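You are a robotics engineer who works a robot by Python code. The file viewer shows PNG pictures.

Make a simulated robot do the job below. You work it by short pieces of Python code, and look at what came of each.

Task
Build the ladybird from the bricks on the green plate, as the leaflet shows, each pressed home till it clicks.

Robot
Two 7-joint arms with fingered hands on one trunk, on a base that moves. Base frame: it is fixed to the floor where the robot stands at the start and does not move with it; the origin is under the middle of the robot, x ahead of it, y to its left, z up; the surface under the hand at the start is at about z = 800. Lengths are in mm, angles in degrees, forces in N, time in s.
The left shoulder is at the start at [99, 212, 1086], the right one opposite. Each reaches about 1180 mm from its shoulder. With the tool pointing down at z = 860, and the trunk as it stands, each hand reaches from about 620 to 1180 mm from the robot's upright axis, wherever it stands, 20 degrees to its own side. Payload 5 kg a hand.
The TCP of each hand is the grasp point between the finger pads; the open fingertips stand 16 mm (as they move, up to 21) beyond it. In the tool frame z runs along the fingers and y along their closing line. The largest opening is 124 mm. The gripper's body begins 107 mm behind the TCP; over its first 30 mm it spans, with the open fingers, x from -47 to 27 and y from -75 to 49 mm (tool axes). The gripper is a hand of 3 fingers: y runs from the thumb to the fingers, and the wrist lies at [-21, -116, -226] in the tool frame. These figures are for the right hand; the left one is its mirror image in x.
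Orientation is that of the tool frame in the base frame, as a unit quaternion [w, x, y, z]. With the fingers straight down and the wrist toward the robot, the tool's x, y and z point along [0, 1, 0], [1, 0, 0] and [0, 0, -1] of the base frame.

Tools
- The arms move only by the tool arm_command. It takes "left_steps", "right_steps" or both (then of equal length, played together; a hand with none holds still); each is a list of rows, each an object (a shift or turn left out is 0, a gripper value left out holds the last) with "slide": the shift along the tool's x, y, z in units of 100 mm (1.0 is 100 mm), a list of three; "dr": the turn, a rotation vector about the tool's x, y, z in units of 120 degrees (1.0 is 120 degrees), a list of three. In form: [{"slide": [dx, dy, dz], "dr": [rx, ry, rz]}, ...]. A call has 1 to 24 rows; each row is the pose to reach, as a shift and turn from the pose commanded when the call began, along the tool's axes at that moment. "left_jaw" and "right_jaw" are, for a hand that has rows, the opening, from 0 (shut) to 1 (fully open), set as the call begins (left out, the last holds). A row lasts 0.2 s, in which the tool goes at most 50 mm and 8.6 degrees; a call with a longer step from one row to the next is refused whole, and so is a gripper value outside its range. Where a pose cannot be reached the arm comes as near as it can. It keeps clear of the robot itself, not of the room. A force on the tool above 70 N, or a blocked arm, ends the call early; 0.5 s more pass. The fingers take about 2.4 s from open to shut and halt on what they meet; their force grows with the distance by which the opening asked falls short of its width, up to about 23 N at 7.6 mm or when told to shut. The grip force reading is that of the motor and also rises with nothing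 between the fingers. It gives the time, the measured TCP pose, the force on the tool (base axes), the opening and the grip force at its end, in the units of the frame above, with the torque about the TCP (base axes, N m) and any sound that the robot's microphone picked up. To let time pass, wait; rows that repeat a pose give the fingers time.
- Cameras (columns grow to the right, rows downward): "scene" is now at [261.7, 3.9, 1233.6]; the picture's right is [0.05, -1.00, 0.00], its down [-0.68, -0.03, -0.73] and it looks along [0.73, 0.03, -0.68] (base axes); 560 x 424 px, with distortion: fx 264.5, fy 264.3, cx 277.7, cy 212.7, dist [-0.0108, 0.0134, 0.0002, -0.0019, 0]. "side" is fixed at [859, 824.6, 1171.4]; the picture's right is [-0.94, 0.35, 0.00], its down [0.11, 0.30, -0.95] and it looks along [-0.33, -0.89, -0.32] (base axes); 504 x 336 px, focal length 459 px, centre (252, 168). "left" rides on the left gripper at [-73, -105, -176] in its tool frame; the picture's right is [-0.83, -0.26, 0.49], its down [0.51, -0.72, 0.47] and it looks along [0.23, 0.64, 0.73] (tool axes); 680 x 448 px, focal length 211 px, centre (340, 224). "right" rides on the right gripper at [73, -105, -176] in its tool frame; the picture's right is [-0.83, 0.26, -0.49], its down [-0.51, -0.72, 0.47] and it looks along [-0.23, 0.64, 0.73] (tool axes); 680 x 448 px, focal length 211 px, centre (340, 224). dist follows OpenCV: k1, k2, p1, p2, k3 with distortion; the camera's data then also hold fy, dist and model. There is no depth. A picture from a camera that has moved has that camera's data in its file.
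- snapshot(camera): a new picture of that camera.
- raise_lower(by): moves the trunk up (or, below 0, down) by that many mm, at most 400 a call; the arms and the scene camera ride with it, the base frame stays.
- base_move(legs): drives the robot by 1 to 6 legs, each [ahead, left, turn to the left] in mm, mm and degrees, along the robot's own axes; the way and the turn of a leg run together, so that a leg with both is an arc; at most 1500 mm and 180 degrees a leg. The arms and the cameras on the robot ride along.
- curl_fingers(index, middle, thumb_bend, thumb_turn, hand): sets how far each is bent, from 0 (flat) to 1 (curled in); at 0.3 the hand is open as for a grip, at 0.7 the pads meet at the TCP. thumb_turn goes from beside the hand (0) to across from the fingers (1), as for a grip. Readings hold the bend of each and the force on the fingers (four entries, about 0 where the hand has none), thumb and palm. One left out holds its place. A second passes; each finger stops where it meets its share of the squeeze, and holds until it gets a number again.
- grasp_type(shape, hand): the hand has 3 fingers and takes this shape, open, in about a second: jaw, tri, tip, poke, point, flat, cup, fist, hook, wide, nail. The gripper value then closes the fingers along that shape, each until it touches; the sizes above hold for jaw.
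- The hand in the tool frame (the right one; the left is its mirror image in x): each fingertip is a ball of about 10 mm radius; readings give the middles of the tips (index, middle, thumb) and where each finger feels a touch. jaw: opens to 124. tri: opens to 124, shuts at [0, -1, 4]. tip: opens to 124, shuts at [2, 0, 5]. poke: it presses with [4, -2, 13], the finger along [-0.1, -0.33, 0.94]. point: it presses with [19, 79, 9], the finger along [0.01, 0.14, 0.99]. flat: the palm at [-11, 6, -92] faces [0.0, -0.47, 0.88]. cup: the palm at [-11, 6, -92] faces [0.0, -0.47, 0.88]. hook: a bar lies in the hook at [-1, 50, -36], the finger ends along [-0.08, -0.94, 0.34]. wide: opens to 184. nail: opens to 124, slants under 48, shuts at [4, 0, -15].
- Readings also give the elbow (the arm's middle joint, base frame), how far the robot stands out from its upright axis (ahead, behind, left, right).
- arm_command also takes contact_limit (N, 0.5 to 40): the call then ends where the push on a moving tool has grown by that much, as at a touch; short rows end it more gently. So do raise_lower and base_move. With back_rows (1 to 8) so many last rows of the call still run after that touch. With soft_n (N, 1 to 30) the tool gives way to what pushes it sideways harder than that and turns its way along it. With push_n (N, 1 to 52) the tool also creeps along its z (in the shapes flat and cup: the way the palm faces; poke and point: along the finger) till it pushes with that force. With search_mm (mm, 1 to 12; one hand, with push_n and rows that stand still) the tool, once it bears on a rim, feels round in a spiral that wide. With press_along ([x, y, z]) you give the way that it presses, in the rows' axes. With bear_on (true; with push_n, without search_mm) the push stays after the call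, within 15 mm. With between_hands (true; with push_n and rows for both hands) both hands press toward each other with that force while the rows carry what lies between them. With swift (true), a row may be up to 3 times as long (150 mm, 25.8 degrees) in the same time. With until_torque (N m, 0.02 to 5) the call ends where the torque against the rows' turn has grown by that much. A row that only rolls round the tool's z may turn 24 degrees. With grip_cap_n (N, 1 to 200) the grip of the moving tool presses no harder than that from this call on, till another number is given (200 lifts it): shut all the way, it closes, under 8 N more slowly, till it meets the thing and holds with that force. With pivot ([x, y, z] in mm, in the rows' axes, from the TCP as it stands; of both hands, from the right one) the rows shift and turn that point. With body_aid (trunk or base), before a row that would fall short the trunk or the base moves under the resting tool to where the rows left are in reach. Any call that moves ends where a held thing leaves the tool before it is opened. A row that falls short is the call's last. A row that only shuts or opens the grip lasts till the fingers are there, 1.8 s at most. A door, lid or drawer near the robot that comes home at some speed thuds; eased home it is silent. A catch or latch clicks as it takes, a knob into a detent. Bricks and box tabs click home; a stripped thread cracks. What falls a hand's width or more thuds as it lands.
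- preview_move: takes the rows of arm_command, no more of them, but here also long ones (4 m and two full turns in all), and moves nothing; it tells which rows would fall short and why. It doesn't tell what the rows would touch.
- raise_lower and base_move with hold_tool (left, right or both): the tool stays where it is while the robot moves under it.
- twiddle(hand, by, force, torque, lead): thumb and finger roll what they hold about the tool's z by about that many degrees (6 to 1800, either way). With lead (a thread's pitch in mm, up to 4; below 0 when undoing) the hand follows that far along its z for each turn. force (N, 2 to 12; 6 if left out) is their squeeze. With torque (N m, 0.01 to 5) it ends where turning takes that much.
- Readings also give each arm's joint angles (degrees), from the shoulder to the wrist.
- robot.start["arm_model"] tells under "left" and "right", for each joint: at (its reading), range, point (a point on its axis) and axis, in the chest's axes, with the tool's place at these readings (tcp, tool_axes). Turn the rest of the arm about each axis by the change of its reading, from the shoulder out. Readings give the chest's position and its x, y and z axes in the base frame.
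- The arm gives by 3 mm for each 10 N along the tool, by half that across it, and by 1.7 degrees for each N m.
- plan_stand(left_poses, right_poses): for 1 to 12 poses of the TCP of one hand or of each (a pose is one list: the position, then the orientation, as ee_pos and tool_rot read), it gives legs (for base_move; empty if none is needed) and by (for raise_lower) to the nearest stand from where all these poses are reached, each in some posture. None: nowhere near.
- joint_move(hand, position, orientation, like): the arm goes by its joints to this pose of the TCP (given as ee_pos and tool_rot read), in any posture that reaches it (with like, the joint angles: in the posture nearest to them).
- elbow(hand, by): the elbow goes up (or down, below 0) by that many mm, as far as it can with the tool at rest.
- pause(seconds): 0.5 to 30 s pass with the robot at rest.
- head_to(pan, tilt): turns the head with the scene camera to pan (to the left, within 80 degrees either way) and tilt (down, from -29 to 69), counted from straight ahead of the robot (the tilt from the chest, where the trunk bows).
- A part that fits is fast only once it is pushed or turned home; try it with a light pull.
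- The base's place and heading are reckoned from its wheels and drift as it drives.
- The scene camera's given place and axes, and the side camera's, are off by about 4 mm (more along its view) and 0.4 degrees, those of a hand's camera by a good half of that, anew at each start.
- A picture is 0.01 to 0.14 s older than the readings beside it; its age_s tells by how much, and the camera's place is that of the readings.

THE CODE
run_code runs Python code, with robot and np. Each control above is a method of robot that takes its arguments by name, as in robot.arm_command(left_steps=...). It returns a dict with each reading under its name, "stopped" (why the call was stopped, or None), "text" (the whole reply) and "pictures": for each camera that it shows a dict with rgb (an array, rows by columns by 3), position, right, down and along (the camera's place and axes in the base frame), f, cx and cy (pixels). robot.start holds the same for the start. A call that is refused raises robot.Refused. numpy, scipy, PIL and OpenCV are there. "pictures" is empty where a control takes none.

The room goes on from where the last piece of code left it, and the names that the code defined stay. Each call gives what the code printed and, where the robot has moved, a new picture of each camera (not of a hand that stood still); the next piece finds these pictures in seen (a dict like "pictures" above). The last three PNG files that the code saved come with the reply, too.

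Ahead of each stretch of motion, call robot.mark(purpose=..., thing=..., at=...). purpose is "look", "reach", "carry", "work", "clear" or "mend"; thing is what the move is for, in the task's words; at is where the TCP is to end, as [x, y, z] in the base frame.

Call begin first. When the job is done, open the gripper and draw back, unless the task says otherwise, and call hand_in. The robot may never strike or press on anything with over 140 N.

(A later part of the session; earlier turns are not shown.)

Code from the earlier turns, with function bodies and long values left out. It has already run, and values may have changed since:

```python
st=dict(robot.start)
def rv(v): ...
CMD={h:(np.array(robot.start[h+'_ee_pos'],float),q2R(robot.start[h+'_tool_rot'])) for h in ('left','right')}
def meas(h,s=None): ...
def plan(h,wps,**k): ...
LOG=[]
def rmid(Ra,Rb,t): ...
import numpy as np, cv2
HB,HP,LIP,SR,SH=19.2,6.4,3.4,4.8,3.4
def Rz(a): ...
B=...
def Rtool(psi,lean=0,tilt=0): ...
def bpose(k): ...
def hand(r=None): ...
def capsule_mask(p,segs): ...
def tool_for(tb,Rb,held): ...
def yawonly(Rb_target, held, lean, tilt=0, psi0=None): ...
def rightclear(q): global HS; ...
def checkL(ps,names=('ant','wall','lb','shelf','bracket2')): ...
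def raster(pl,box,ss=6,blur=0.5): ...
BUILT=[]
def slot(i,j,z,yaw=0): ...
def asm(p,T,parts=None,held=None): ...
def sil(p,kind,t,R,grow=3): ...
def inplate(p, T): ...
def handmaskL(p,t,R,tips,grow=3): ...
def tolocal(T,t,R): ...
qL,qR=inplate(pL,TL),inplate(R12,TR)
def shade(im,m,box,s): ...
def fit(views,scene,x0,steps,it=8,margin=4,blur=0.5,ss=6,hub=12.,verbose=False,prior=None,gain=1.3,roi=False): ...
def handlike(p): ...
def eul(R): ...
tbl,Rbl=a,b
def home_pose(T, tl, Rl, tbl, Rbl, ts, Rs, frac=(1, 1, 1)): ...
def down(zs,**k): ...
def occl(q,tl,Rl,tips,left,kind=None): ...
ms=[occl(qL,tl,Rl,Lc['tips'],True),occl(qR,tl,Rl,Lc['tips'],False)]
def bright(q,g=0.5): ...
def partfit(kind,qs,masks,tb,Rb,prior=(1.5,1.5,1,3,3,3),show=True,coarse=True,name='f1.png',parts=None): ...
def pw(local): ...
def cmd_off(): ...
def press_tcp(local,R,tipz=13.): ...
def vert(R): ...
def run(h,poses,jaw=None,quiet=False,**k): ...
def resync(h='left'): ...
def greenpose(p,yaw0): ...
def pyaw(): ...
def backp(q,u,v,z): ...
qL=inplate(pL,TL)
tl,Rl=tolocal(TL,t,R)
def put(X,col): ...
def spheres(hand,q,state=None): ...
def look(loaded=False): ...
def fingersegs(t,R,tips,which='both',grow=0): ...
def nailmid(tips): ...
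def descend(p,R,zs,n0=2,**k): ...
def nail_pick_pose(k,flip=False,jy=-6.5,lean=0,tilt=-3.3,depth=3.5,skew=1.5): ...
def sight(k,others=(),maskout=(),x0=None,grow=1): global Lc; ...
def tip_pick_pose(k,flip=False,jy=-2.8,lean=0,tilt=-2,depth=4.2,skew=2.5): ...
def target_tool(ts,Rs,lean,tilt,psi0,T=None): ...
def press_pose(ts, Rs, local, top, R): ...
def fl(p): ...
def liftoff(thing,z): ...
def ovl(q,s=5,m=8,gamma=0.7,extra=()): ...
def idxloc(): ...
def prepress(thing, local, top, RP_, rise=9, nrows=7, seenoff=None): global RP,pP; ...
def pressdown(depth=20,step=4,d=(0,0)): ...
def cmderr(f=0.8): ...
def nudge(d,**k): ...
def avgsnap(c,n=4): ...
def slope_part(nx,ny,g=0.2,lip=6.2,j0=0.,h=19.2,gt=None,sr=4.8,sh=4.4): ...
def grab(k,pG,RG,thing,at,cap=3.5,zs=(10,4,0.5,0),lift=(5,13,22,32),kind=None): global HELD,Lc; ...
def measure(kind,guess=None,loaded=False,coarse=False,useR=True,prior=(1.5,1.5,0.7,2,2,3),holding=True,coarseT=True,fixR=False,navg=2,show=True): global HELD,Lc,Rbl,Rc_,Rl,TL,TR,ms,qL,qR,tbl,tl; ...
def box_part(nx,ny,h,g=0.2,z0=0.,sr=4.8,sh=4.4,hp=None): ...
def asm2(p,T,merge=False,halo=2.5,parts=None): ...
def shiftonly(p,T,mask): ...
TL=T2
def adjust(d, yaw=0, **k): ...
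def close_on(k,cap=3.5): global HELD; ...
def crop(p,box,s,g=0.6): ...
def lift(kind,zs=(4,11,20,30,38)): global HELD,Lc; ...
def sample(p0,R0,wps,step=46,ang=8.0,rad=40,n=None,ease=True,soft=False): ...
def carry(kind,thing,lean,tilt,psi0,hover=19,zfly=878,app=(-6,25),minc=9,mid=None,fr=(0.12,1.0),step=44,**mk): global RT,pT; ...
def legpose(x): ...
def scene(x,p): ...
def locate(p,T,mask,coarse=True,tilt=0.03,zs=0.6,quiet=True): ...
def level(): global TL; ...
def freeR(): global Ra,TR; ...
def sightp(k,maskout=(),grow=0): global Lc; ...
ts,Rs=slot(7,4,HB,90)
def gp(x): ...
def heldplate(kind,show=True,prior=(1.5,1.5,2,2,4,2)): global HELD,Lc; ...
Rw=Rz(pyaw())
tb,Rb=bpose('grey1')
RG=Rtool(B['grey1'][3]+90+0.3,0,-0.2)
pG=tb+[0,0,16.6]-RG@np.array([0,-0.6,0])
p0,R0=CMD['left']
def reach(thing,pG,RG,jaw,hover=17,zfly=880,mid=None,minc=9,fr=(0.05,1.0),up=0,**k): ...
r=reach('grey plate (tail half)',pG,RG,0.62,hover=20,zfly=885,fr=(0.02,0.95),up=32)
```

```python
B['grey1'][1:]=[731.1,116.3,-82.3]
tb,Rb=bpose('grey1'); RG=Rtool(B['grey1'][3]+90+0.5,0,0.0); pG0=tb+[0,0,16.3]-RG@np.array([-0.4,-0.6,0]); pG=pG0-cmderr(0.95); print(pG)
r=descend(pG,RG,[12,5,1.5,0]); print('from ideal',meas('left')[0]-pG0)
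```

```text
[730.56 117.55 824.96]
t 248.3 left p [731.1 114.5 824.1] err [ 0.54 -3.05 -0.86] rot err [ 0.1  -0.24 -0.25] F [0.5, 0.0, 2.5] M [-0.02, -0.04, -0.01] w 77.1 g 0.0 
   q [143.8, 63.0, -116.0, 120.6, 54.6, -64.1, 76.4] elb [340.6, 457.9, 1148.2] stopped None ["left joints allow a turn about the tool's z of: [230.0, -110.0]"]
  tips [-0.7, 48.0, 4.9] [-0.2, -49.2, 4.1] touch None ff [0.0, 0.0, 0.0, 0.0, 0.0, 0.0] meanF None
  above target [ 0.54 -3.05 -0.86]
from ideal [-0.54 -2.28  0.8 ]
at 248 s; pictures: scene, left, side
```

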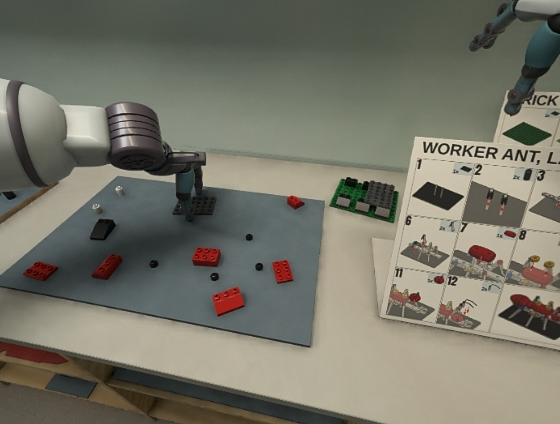

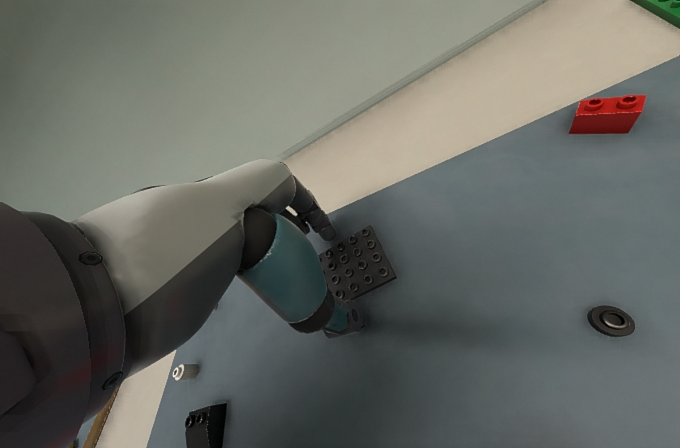

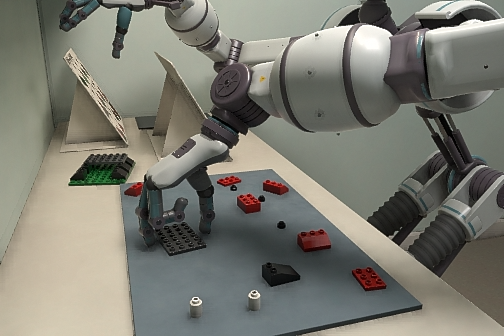

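```python
CMD['left']=(pG,RG)
r=run('left',[(pG+[0,0.6,-0.4],RG)],jaw=0.0,grip_cap_n=3); hand(r)
ts,Rs=slot(3,4,HB,90)
Lc=look(); t,R=Lc['tool']; tb,Rb=bpose('grey1'); Rb=Rb@Rz(180); HELD=(R.T@(tb-t),R.T@Rb); print(HELD[0])
```

```text
t 249.0 left p [731.5 116.4 824.2] err [ 0.94 -1.75 -0.36] rot err [ 0.1  -0.24 -0.25] F [0.0, -1.2, 0.9] M [0.01, -0.05, -0.01] w 66.1 g 0.0 
   q [143.9, 63.1, -116.0, 120.4, 54.8, -64.0, 76.2] elb [338.9, 456.8, 1145.0] stopped None ["left joints allow a turn about the tool's z of: [220.0, -110.0]"]
  tips [-1.0, 41.8, 5.3] [0.3, -43.2, 4.1] touch None ff [0.0, 0.0, 0.1, 0.1, 0.0, 0.0] meanF None
[-0.57 -0.38 17.07]
at 249 s; pictures: scene, left, side
```

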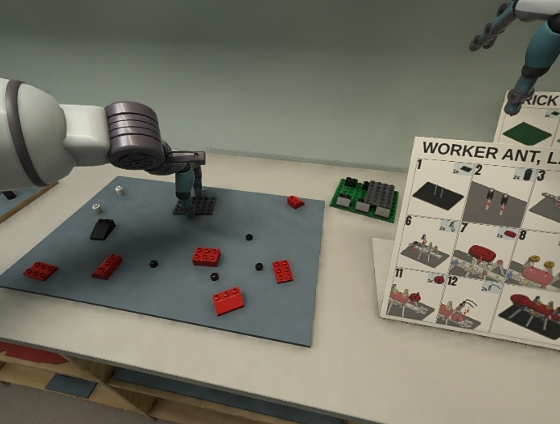

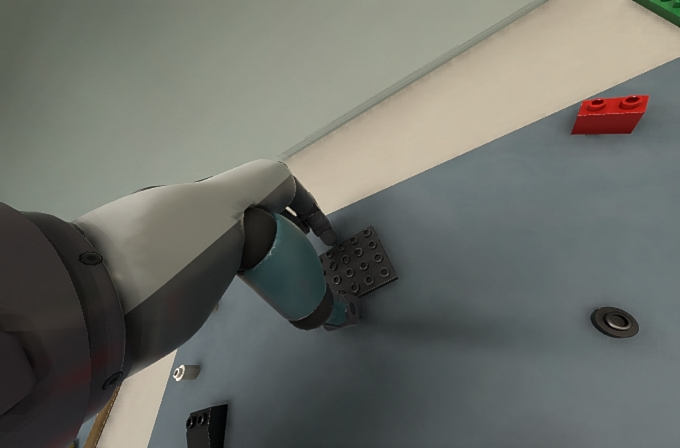

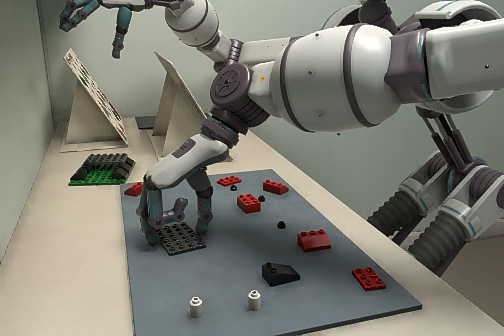

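```python
p0,R0=CMD['left']
r=run('left',[(p0+[0,0,-0.8],R0)]*5); hand(r)
if r['left_grip_width']>50: r=run('left',[CMD['left']],jaw=0.0); hand(r)
robot.mark(purpose='carry',thing='grey plate (tail half)',at=fl(pw(ts)+[0,0,25]))
p0,R0=CMD['left']
r=run('left',[(p0+[0,0,z],R0) for z in (1,3,6,10,15)]); hand(r)
if not r['stopped']:
    HELD=(HELD[0]+[0,0,1],HELD[1]); heldplate('grey',prior=(1,1,0.7,2,4,2))
```

```text
t 250.5 left p [732.1 115.3 824.1] err [ 1.54 -2.85  0.34] rot err [-0.01  0.16 -0.25] F [1.2, 1.0, 5.5] M [0.0, 0.0, 0.01] w 42.5 g 2.6 
   q [143.9, 62.9, -115.9, 120.2, 55.3, -64.2, 76.0] elb [343.0, 455.2, 1145.0] stopped None ["left joints allow a turn about the tool's z of: [220.0, -110.0]"]
  tips [-1.2, 28.8, 5.3] [0.4, -32.2, 2.7] touch [[2.5, 28.5, 12.5], None, [0.7, -31.8, 9.4]] ff [4.6, 0.0, 0.0, 0.0, 2.4, 0.0] meanF [0.92, 1.13, 4.74]
t 251.8 left p [731.1 114.1 836.8] err [ 0.54 -4.05 -1.96] rot err [-0.01  0.16 -0.25] F [0.2, 0.5, -0.2] M [-0.02, 0.01, 0.03] w 41.9 g 3.4 
   q [144.6, 63.0, -115.0, 120.4, 56.7, -65.1, 75.1] elb [338.8, 456.8, 1149.4] stopped None ["left joints allow a turn about the tool's z of: [220.0, -110.0]"]
  tips [-1.1, 28.3, 4.5] [0.8, -32.0, 4.0] touch [[6.4, 29.1, 14.2], None, [7.1, -32.7, 13.0]] ff [1.2, 0.0, 0.0, 0.1, 1.5, 0.1] meanF None
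change [-2.54  0.47 -0.12 -1.54 -3.99 -0.41] rms 5.6 HELD [ 0.24 -2.83 18.2 ] tips in part [array([ -0.1, -31.4,  13.1]), array([ 1.2, 28.9, 14.8])]
at 252 s; pictures: scene, left, side, a.png
```

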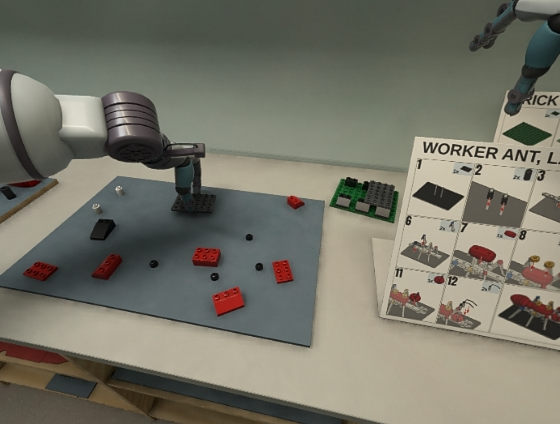

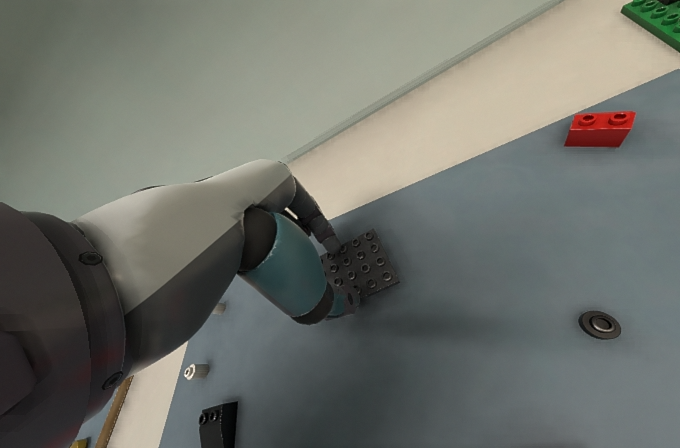

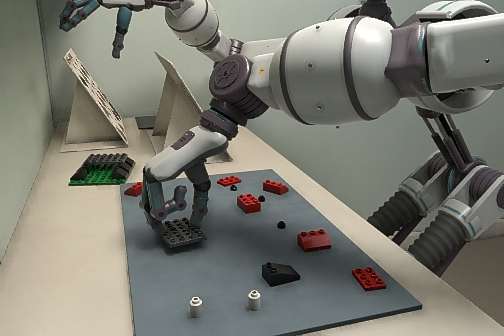

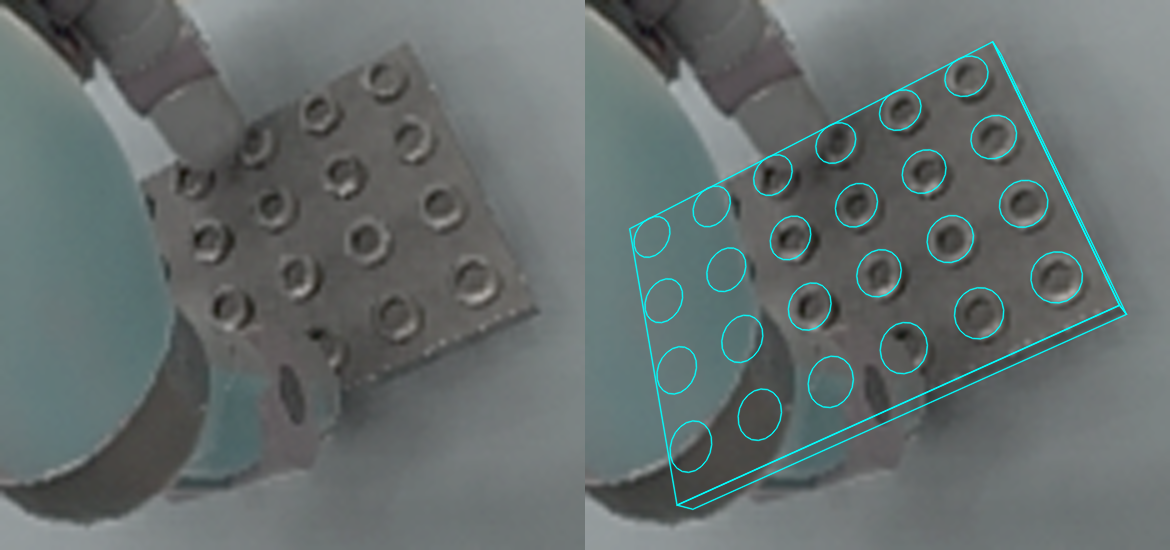

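```python
def bestlean(psi0,cands,tilt=0):
    return min(cands,key=lambda l:abs(eul(Rz(-pyaw())@target_tool(ts,Rs,l,tilt,psi0)[1]@HELD[1]@Rs.T)[0]))
HELD=(np.array([0.1,-2.2,18.2]),HELD[1])
lean=bestlean(-105,np.arange(-7,7.1,0.5)); print(lean)
pT,RT=target_tool(ts,Rs,lean,0,-105); print(eul(Rz(-pyaw())@RT@HELD[1]@Rs.T)); pT=pT-[-1.3,-3.5,-2]
p0,R0=CMD['left']; d=pT-p0
ps=plan('left',[(np.r_[p0[:2]+0.03*d[:2],862],rmid(R0,RT,0.04),15),(np.r_[p0[:2]+0.3*d[:2],880],rmid(R0,RT,0.35),40),(pT+[-12,36,32],rmid(R0,RT,0.95),30),(pT+[0,0,19],RT)],soft=True,step=34,ang=7); c=checkL(ps)
if c>10 and len(ps)<=24:
    robot.mark(purpose='carry',thing='grey plate (tail half)',at=fl(pT+[0,0,6]))
    r=run('left',ps); hand(r)
    if not r['stopped']: measure('grey',coarse=True,prior=(2,2,1.5,3,3,2))
```

```text
-4.0
[-0.04 -1.3   0.  ]
20 rows {'ant': (100, 8), 'lb': (198, 5), 'wall': (38, 10), 'shelf': (159, 12), 'bracket2': (103, 10)} right arm 172 elbow z 1094 q [127.  14. -92.  60. 126. -73. -62.] ikerr 0.2
t 256.3 left p [ 833.1 -283.   863.1] err [-2.47 -2.4  -0.38] rot err [ 0.08  0.27 -0.13] F [0.0, -0.5, -0.9] M [-0.03, 0.0, 0.0] w 41.8 g 2.7 
   q [126.3, 13.3, -90.4, 60.4, 124.6, -74.0, -61.4] elb [572.4, 122.6, 1085.2] stopped None ["left joints allow a turn about the tool's z of: [50.0, -230.0]"]
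  tips [-1.1, 28.3, 4.5] [0.8, -32.0, 4.0] touch [[5.6, 29.4, 13.5], None, [6.5, -33.5, 13.1]] ff [1.2, 0.0, 0.0, 0.1, 1.3, 0.1] meanF None
   plate [ 826.99 -312.73  800.21] yaw -105.71 tilt [0.17 0.17] rms 6.6
   right: plate slid [-0.25  1.1  -0.06] rms 6.3
part offset [-1.67 -2.61 19.02] rot [ 1.8  -1.51 -0.57] +- [0.03 0.02 0.05 0.09 0.08 0.05] rms 6.4 | tcp [ 1.57 -1.91 37.04]
at 256 s; pictures: scene, left, side, f1.png
```

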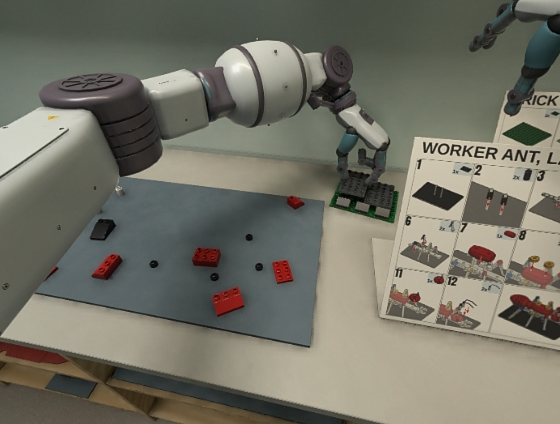

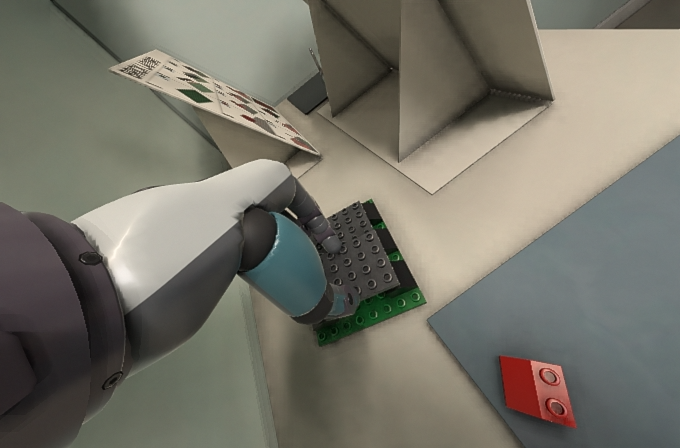

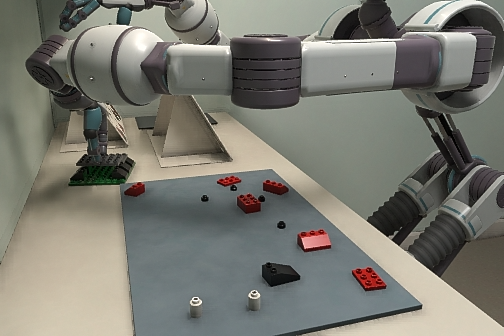

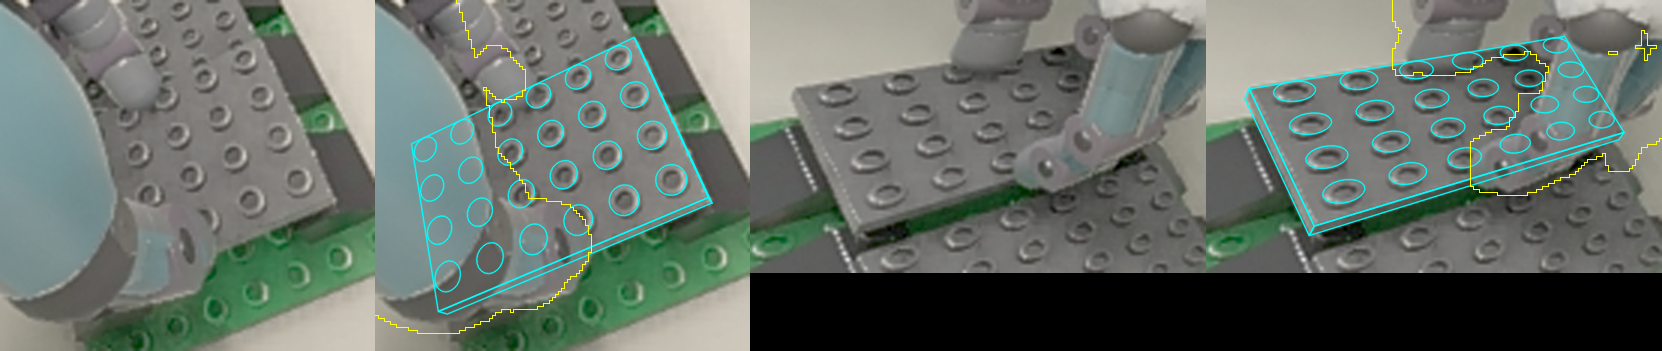

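```python
GB=np.array([0.05,-0.55,0.0])
Rt=rv(np.radians([0,-2.3,0]))@Rs
pHm,RHm=home_pose(TL,tl,Rl,tbl-GB,Rbl,ts+[-0.3,0,0],Rt,frac=(0.95,1,1))
r=down([15,11.5,9.5])
measure('grey',prior=(1.5,1.5,1,2,2,2),navg=3)
```

```text
t 257.3 left p [ 835.6 -285.1  852.4] err [-2.19 -2.66 -1.59] rot err [-0.09  0.19 -0.52] F [-0.4, 0.5, -0.5] M [0.02, 0.0, 0.01] w 41.8 g 2.9 
   q [125.9, 12.1, -91.4, 57.5, 126.7, -74.8, -62.7] elb [576.0, 106.1, 1082.8] stopped None ["left joints allow a turn about the tool's z of: [40.0, -220.0]"]
  tips [-1.1, 28.3, 4.5] [0.8, -32.0, 4.0] touch [[6.2, 28.8, 13.8], None, [7.3, -32.7, 12.7]] ff [1.2, 0.0, 0.0, 0.0, 1.3, 0.0] meanF None
  above home [-2.19 -2.66  7.91]
   plate [ 826.37 -313.07  800.48] yaw -105.65 tilt [0.2  0.21] rms 6.7
   right: plate slid [0.11 0.07 0.01] rms 6.1
part offset [-0.34  0.13  8.02] rot [ 0.01 -2.18 -0.38] +- [0.03 0.02 0.05 0.09 0.08 0.05] rms 6.4 | tcp [ 2.76  1.49 26.09]
at 257 s; pictures: scene, left, side, f1.png
```

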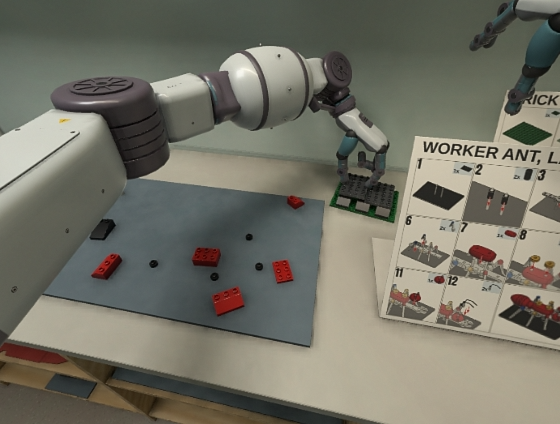

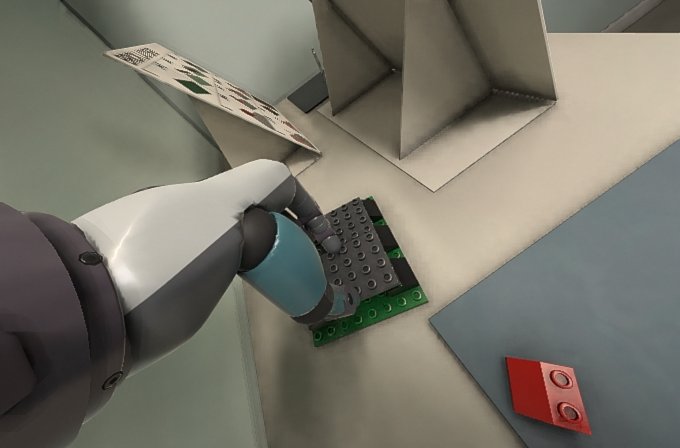

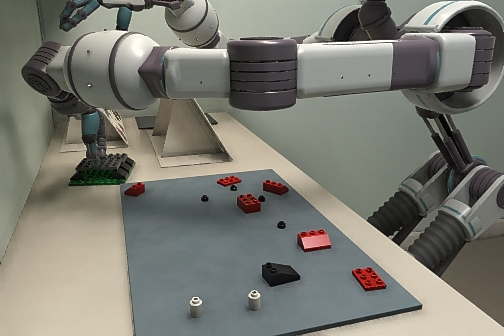

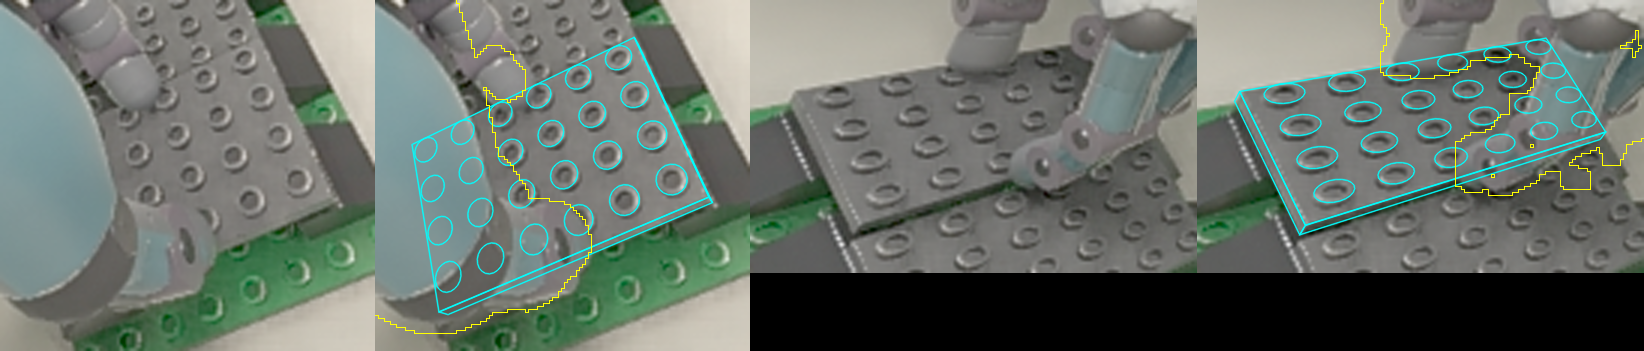

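```python
def refbias(idx,kindheld):
    k_,t_,R_=BUILT[idx]; parts=[b for i,b in enumerate(BUILT) if i!=idx%len(BUILT)]
    m2=[m*sil(q,kindheld,tbl,Rbl,2)*capsule_mask(q,fingersegs(tl,Rl,Lc['tips'],'both' if q is qR else 'index',1)) for q,m in zip((qL,qR),ms)]
    tb_,Rb_,s_,e=partfit(k_,[qL,qR],m2,t_+[0,0,0.5],R_,prior=(1.5,1.5,1.5,1,1,1),coarse=False,name='b.png',parts=parts)
    print('reference',k_,'offset',tb_-t_,'rot',eul(Rb_@R_.T),'rms',round(e,1))
refbias(-1,'grey')
```

```text
reference grey offset [ 0.09 -0.1   0.48] rot [ 0.44  0.33 -0.13] rms 7.0
at 257 s; pictures: b.png
```

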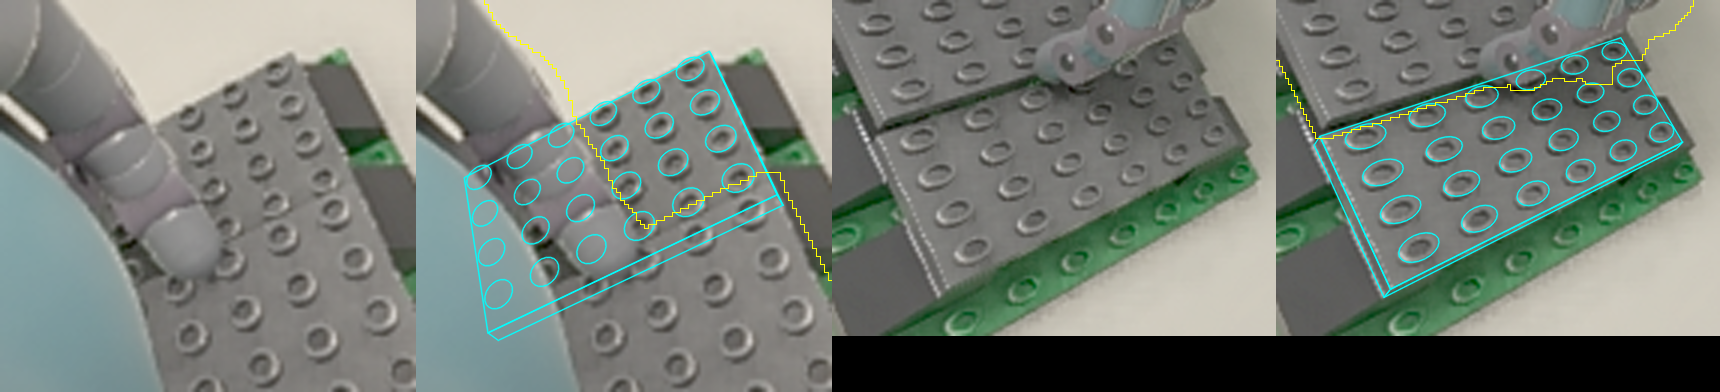

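```python
r=run('left',[CMD['left']],jaw=0.385); hand(r)
measure('grey',guess=(ts+[0,0,4.3],Rs),holding=False,prior=(2,2,2,2,3,2),navg=3)
```

```text
t 258.1 left p [ 835.7 -284.9  852.7] err [-2.09 -2.46 -1.29] rot err [-0.1   0.08 -0.52] F [-0.5, -0.2, -0.6] M [-0.01, 0.01, 0.0] w 47.7 g 0.0 
   q [126.0, 12.1, -91.4, 57.5, 126.6, -74.8, -62.7] elb [576.0, 106.1, 1082.8] stopped None ["left joints allow a turn about the tool's z of: [40.0, -220.0]"]
  tips [0.1, 32.9, 5.0] [-0.6, -34.1, 3.7] touch None ff [0.0, 0.1, 0.0, 0.0, 0.0, 0.0] meanF [0.21, -0.04, 0.02]
   plate [ 826.9  -312.47  800.9 ] yaw -105.65 tilt [0.16 0.18] rms 6.7
   right: plate slid [-0.02 -0.04 -0.  ] rms 6.1
part offset [-0.49  0.85  4.76] rot [ 0.53 -0.1  -0.35] +- [0.03 0.03 0.05 0.09 0.09 0.05] rms 6.4 | tcp [ 2.5   1.56 26.25]
at 258 s; pictures: scene, left, side, f1.png
```

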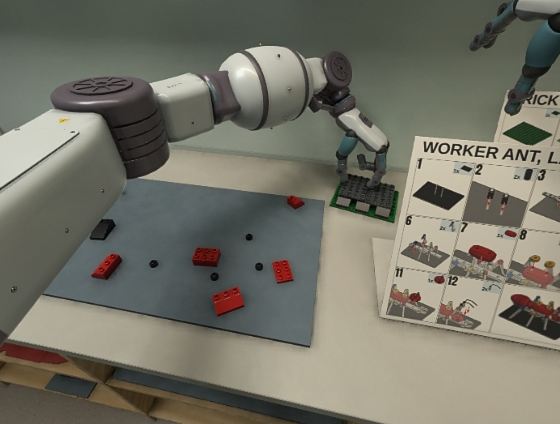

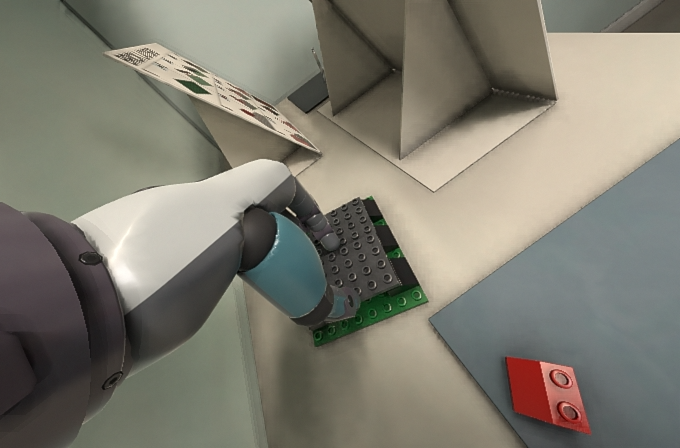

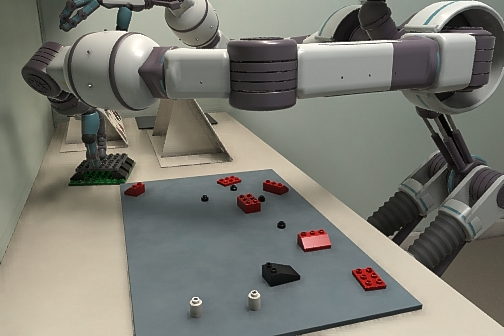

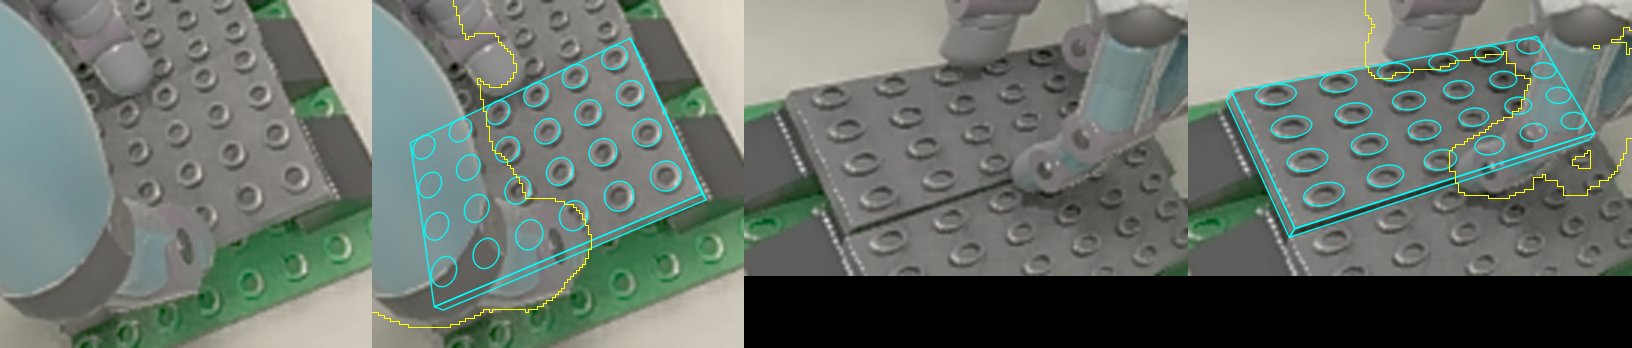

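```python
p0,R0=CMD['left']; Rw=Rz(pyaw()); RP=Rtool(pyaw(),0,-0.5)
err=(TL[0]+TL[1]@tl)-p0; print(err)
# TCP over the plate's middle, tips about 13 mm either side
pP=p0+Rw@(np.array([tbl[0]-ts[0]+0.7,tbl[1]-ts[1]+0.8,27.7])-(tl-ts))
robot.mark(purpose='work',thing='grey plate (tail half)',at=fl(pP+err-[0,0,4]))
r=run('left',[(p0+[0,0,4],R0),(p0+[0,0,9.5],rmid(R0,RP,0.4))],quiet=True)
p1=CMD['left'][0]
r=run('left',[(pP+[0,0,z],RP) for z in (8.5,8.5,8.5,8,7.5,7)],jaw=0.055,grip_cap_n=8); hand(r)
measure('grey',guess=(tbl,Rbl),holding=False,prior=(2,2,1,1,1,1))
print([(tl+Rl@np.array(c)-tbl).round(1) for c in (st['left_fingertips'][0],st['left_fingertips'][2])])
```

```text
[-1.29 -1.89 -1.35]
t 260.7 left p [ 838.  -282.7  860.2] err [-0.49 -2.45 -2.24] rot err [0.3  0.24 0.02] F [-0.5, -0.8, 0.7] M [-0.01, -0.02, -0.02] w 9.5 g 5.7 
   q [126.6, 14.8, -90.8, 63.2, 123.4, -70.5, -62.9] elb [569.1, 131.7, 1088.5] stopped None ["left joints allow a turn about the tool's z of: [60.0, -240.0]"]
  tips [-3.5, 11.2, 4.9] [-0.3, -14.8, 3.3] touch None ff [0.1, 0.0, 0.0, 0.0, 0.0, 0.0] meanF None
   plate [ 826.65 -312.22  800.76] yaw -105.59 tilt [0.18 0.14] rms 6.4
   right: plate slid [ 0.07  0.07 -0.02] rms 6.1
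part offset [-0.4   1.    4.65] rot [ 0.3  -0.22 -0.35] +- [0.03 0.03 0.05 0.1  0.09 0.05] rms 6.8 | tcp [ 0.4   2.63 34.04]
[array([12. , -1.9, 24.5]), array([-14. ,   1.3,  26.1])]
at 261 s; pictures: scene, left, side, f1.png
```

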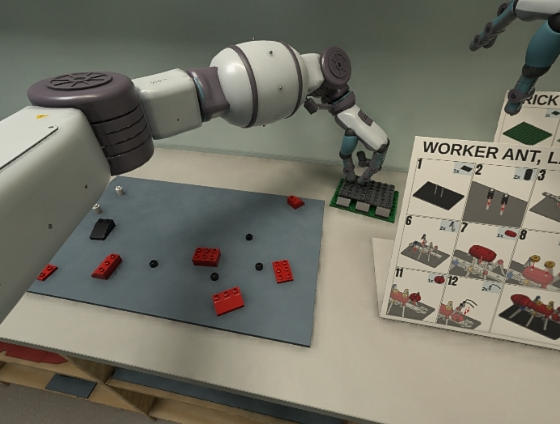

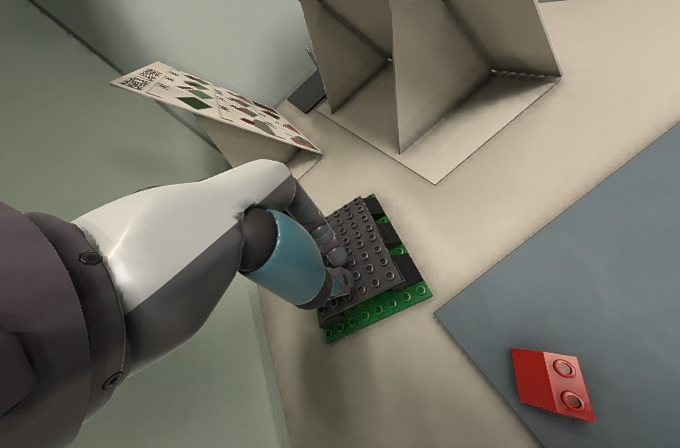

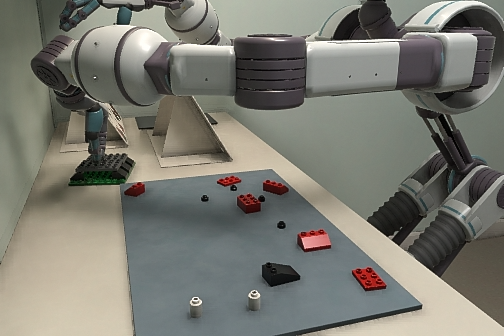

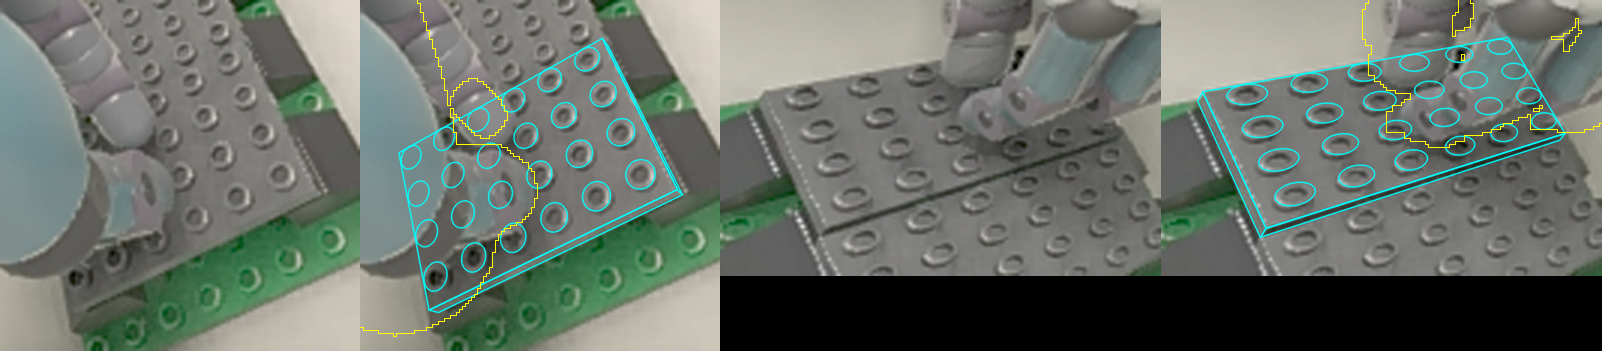

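```python
p0,R0=CMD['left']; RP=Rtool(pyaw(),0,-2.5)
r=run('left',[(p0+Rw@np.array(d),RP) for d in ([0.3,0,-4],[0.3,0,-7],[0.3,0,-8.5],[0.8,-0.8,-9],[1.2,-1.5,-9.5],[1.2,-1.5,-13],[1.2,-1.5,-17])]); hand(r)
measure('grey',guess=(ts+[0,0.4,3],Rs),holding=False,loaded=True,prior=(2,2,2,2,2,1))
```

```text
t 262.6 left p [ 836.9 -283.1  853.5] err [ 0.17 -2.1   8.06] rot err [ 0.02 -0.35 -0.05] F [0.1, 2.7, 18.7] M [0.19, -0.02, 0.02] w 9.0 g 8.3 
   q [125.2, 15.4, -90.5, 63.4, 124.3, -69.1, -64.4] elb [572.9, 139.9, 1079.4] stopped None ["left joints allow a turn about the tool's z of: [70.0, -240.0]"]
  tips [-3.5, 10.0, 3.8] [1.0, -12.3, 3.0] touch [[-5.5, 9.6, 13.3], None, [-0.5, -15.3, 14.4]] ff [6.3, 0.1, 0.0, 0.0, 15.8, 0.0] meanF None
   plate [ 827.14 -313.11  800.87] yaw -105.62 tilt [0.2  0.16] rms 6.5
   right: plate slid [-0.29 -0.81  0.05] rms 6.1
part offset [-0.47  1.04  4.35] rot [ 0.28 -0.26 -0.33] +- [0.03 0.03 0.06 0.11 0.1  0.06] rms 6.9 | tcp [ 0.65  1.16 26.42]
at 263 s; pictures: scene, left, side, f1.png
```

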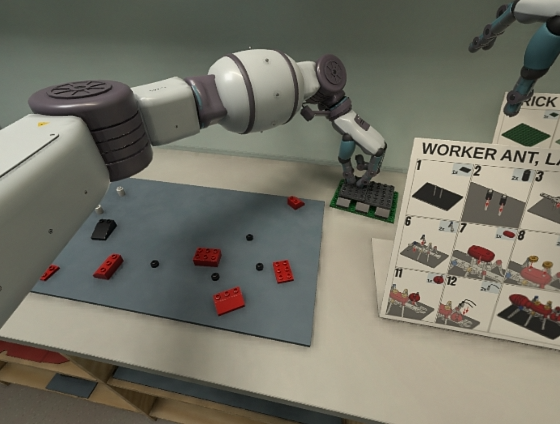

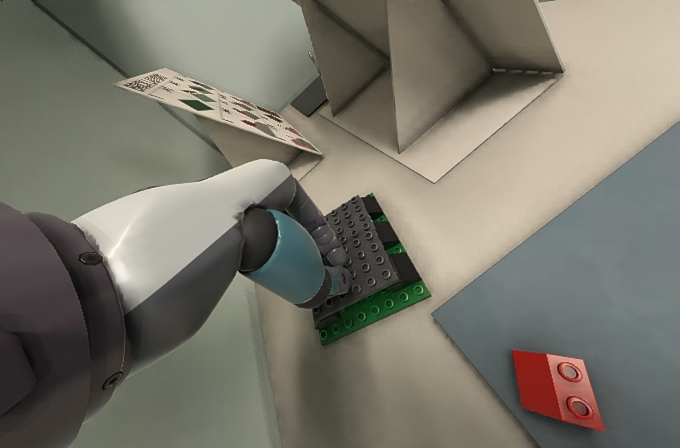

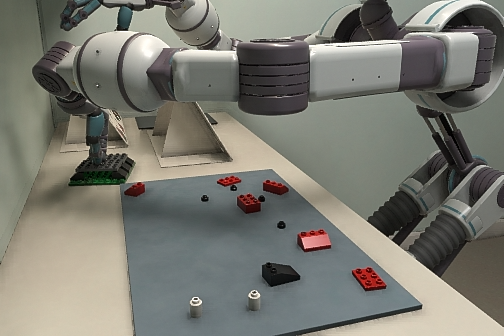

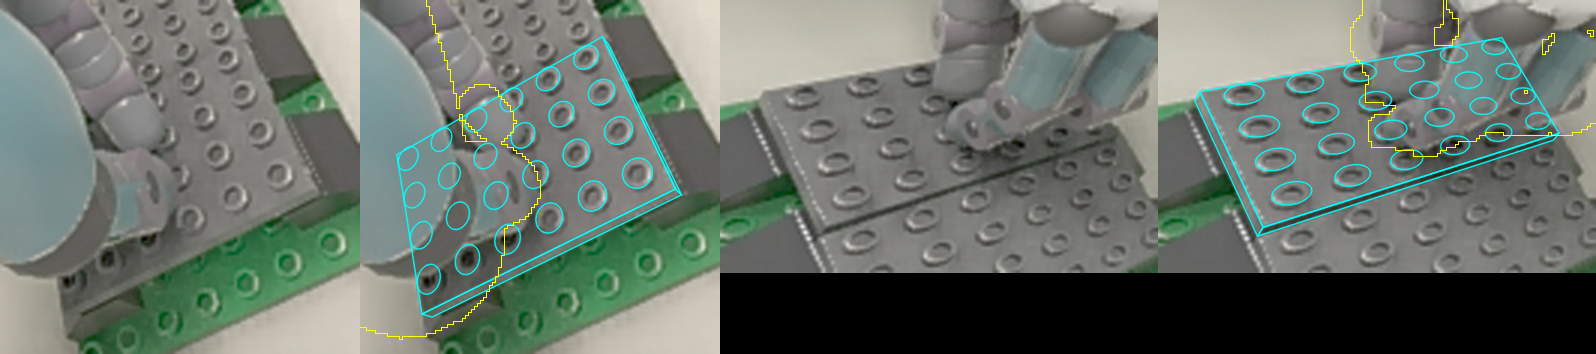

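```python
import inspect
measure('grey',guess=(tbl,Rbl),holding=False) if 'grey' in str(BUILT[-1][0]) else print(BUILT[-1][0])
print([b[0] for b in BUILT])
```

```text
   plate [ 827.18 -313.15  800.79] yaw -105.59 tilt [0.18 0.18] rms 6.4
   right: plate slid [ 0. -0.  0.] rms 6.0
part offset [-0.46  1.04  4.38] rot [ 0.29 -0.25 -0.34] +- [0.03 0.03 0.06 0.11 0.1  0.06] rms 6.9 | tcp [ 0.63  1.15 26.51]
['leg', 'leg', 'leg', 'leg', 'leg', 'leg', 'grey']
at 263 s; pictures: f1.png
```

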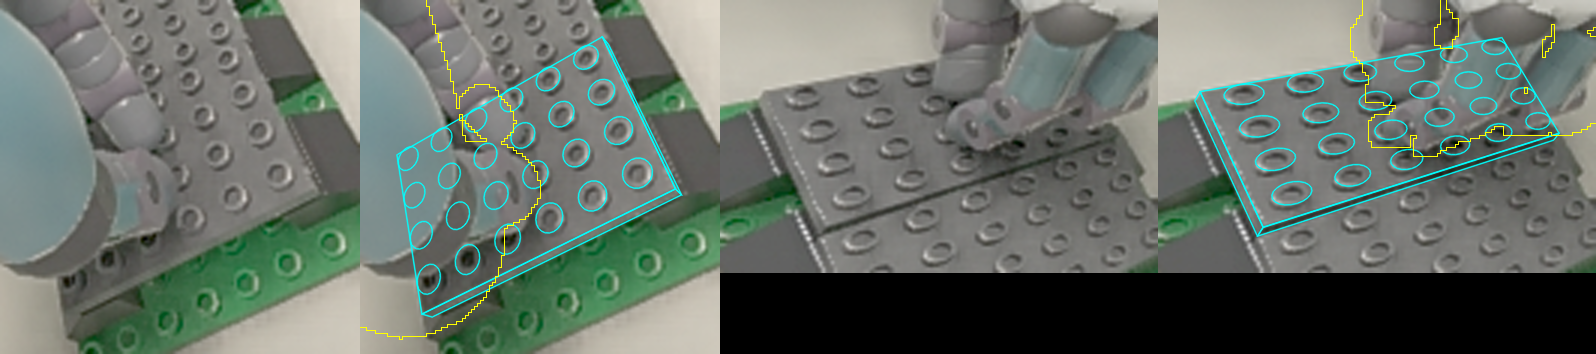

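```python
print(type(LOG),len(LOG))
for r in LOG[-9:]:
    try:
        p=np.array(r['left_ee_pos']) ; print(r['t'],np.round(Rz(-pyaw())@(p-pw(ts)),2),np.round(Rz(-pyaw())@np.array(r['left_contact_force']),1),r['left_fingertips'][0],r['left_fingertips'][2],r['left_finger forces'])
    except Exception as e: print('E',e,type(r)); print(r if not isinstance(r,dict) else list(r.keys())); break
print(Rz(-pyaw())@(CMD['left'][0]-pw(ts)))
print(st['text'])
```

```text
<class 'list'> 158
249.0 [-356.02 -207.62   -2.19] [1.2 0.3 0.9] [-1.0, 41.8, 5.3] [0.3, -43.2, 4.1] [0.0, 0.0, 0.1, 0.1, 0.0, 0.0]
250.5 [-355.12 -206.74   -2.29] [-1.3  0.9  5.5] [-1.2, 28.8, 5.3] [0.4, -32.2, 2.7] [4.6, 0.0, 0.0, 0.0, 2.4, 0.0]
251.8 [-353.7  -207.38   10.41] [-0.5  0.1 -0.2] [-1.1, 28.3, 4.5] [0.8, -32.0, 4.0] [1.2, 0.0, 0.0, 0.1, 1.5, 0.1]
256.3 [ 1.37 -2.4  36.71] [ 0.5  0.1 -0.9] [-1.1, 28.3, 4.5] [0.8, -32.0, 4.0] [1.2, 0.0, 0.0, 0.1, 1.3, 0.1]
257.3 [ 2.72  0.57 26.01] [-0.4 -0.5 -0.5] [-1.1, 28.3, 4.5] [0.8, -32.0, 4.0] [1.2, 0.0, 0.0, 0.0, 1.3, 0.0]
258.1 [ 2.5   0.61 26.31] [ 0.3 -0.4 -0.6] [0.1, 32.9, 5.0] [-0.6, -34.1, 3.7] [0.0, 0.1, 0.0, 0.0, 0.0, 0.0]
259.1 [ 2.99  0.75 36.21] [ 1.2 -0.9 -1. ] [0.1, 32.9, 5.0] [-0.3, -35.8, 4.4] [0.0, 0.0, 0.1, 0.0, 0.0, 0.0]
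260.7 [-0.23  2.24 33.81] [ 0.9 -0.3  0.7] [-3.5, 11.2, 4.9] [-0.3, -14.8, 3.3] [0.1, 0.0, 0.0, 0.0, 0.0, 0.0]
262.6 [ 0.45  1.28 27.11] [-2.6 -0.6 18.7] [-3.5, 10.0, 3.8] [1.0, -12.3, 3.0] [6.3, 0.1, 0.0, 0.0, 15.8, 0.0]
[-1.53  0.55 19.05]
t: 262.6
left_ee_pos: [836.9, -283.1, 853.5]
left_tool_rot: [0.021, 0.99, -0.136, 0.0]
left_contact_force: [0.1, 2.7, 18.7]
left_moment: [0.19, -0.02, 0.02]
left_grip_width: 9.0
left_grasp_force: 8.3
left_shape: tip
left_bend: [0.7, 0.94, 0.67, 1.0]
left_finger forces: [6.3, 0.1, 0.0, 0.0, 15.8, 0.0]
left_fingertips: [[-3.5, 10.0, 3.8], [13.0, -5.1, -58.5], [1.0, -12.3, 3.0]]
left_touch: [[-5.5, 9.6, 13.3], -, [-0.5, -15.3, 14.4]]
left_joint angles: [125.2, 15.4, -90.5, 63.4, 124.3, -69.1, -64.4]
left_elbow: [572.9, 139.9, 1079.4]
right_ee_pos: [815.1, -472.7, 1113.7]
right_tool_rot: [0.239, 0.585, 0.76, 0.154]
right_contact_force: [-0.9, 0.2, -0.8]
right_moment: [-0.03, -0.04, 0.0]
right_grip_width: 123.7
right_grasp_force: 0.1
right_shape: jaw
right_bend: [0.3, 0.3, 0.3, 0.97]
right_finger forces: [0.0, 0.0, 0.0, 0.1, 0.1, 0.0]
right_fingertips: [[8.9, 71.4, 3.5], [-15.6, 72.5, 4.7], [0.4, -72.5, 2.0]]
right_joint angles: [105.9, 62.2, -43.6, 116.0, -130.3, 65.6, -150.5]
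right_elbow: [335.5, -790.2, 1028.1]
left joints allow a turn about the tool's z of: [70.0, -240.0]
trunk travel left (down, up): [-273.0, 290.0]
robot x, y, heading: [0.6, -167.1, 0.2]
stands out: [956.0, 298.0, 386.0, 717.0]
chest position: [80.3, -166.4, 1098.3]
chest axes: [[0.8088, -0.0036, -0.588], [0.004, 1.0, -0.0005], [0.588, -0.002, 0.8088]]
head pan, tilt: [8.0, 41.9]
at 263 s; pictures: none, as the robot has not moved
```

```python
p0,R0=CMD['left']; Rw=Rz(pyaw())
robot.mark(purpose='work',thing='grey plate (tail half)',at=fl(p0+Rw@np.array([0.8,-1.8,4])))
z=852.3
ps=[(np.r_[p0[:2],849.5],R0),(np.r_[p0[:2],z],R0),(np.r_[(p0+Rw@np.array([0.4,-0.9,0]))[:2],z],R0),(np.r_[(p0+Rw@np.array([0.8,-1.8,0]))[:2],z],R0)]
r=run('left',ps); hand(r)
measure('grey',guess=(tbl,Rbl),holding=False)
```

```text
t 263.9 left p [ 834.1 -283.5  851.7] err [-0.68 -2.21 -0.6 ] rot err [-0.19 -0.2  -0.05] F [1.5, 0.9, 4.3] M [0.0, -0.05, 0.05] w 8.0 g 3.3 
   q [125.1, 15.7, -90.2, 64.1, 124.2, -69.1, -64.0] elb [571.7, 139.8, 1082.3] stopped None ["left joints allow a turn about the tool's z of: [70.0, -240.0]"]
  tips [-3.5, 10.0, 3.8] [-0.2, -12.7, 2.8] touch [[-3.6, 10.1, 13.9], None, [5.8, -12.1, 12.4]] ff [3.5, 0.1, 0.0, 0.0, 4.1, 0.0] meanF None
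   plate [ 825.63 -312.98  800.19] yaw -105.70 tilt [0.16 0.18] rms 6.4
   right: plate slid [ 1.03 -2.09 -0.29] rms 6.0
part offset [ 0.11 -0.12  3.47] rot [ 0.14 -0.49  0.01] +- [0.04 0.03 0.06 0.1  0.11 0.06] rms 7.1 | tcp [ 0.95  0.47 26.14]
at 264 s; pictures: scene, side, f1.png
```

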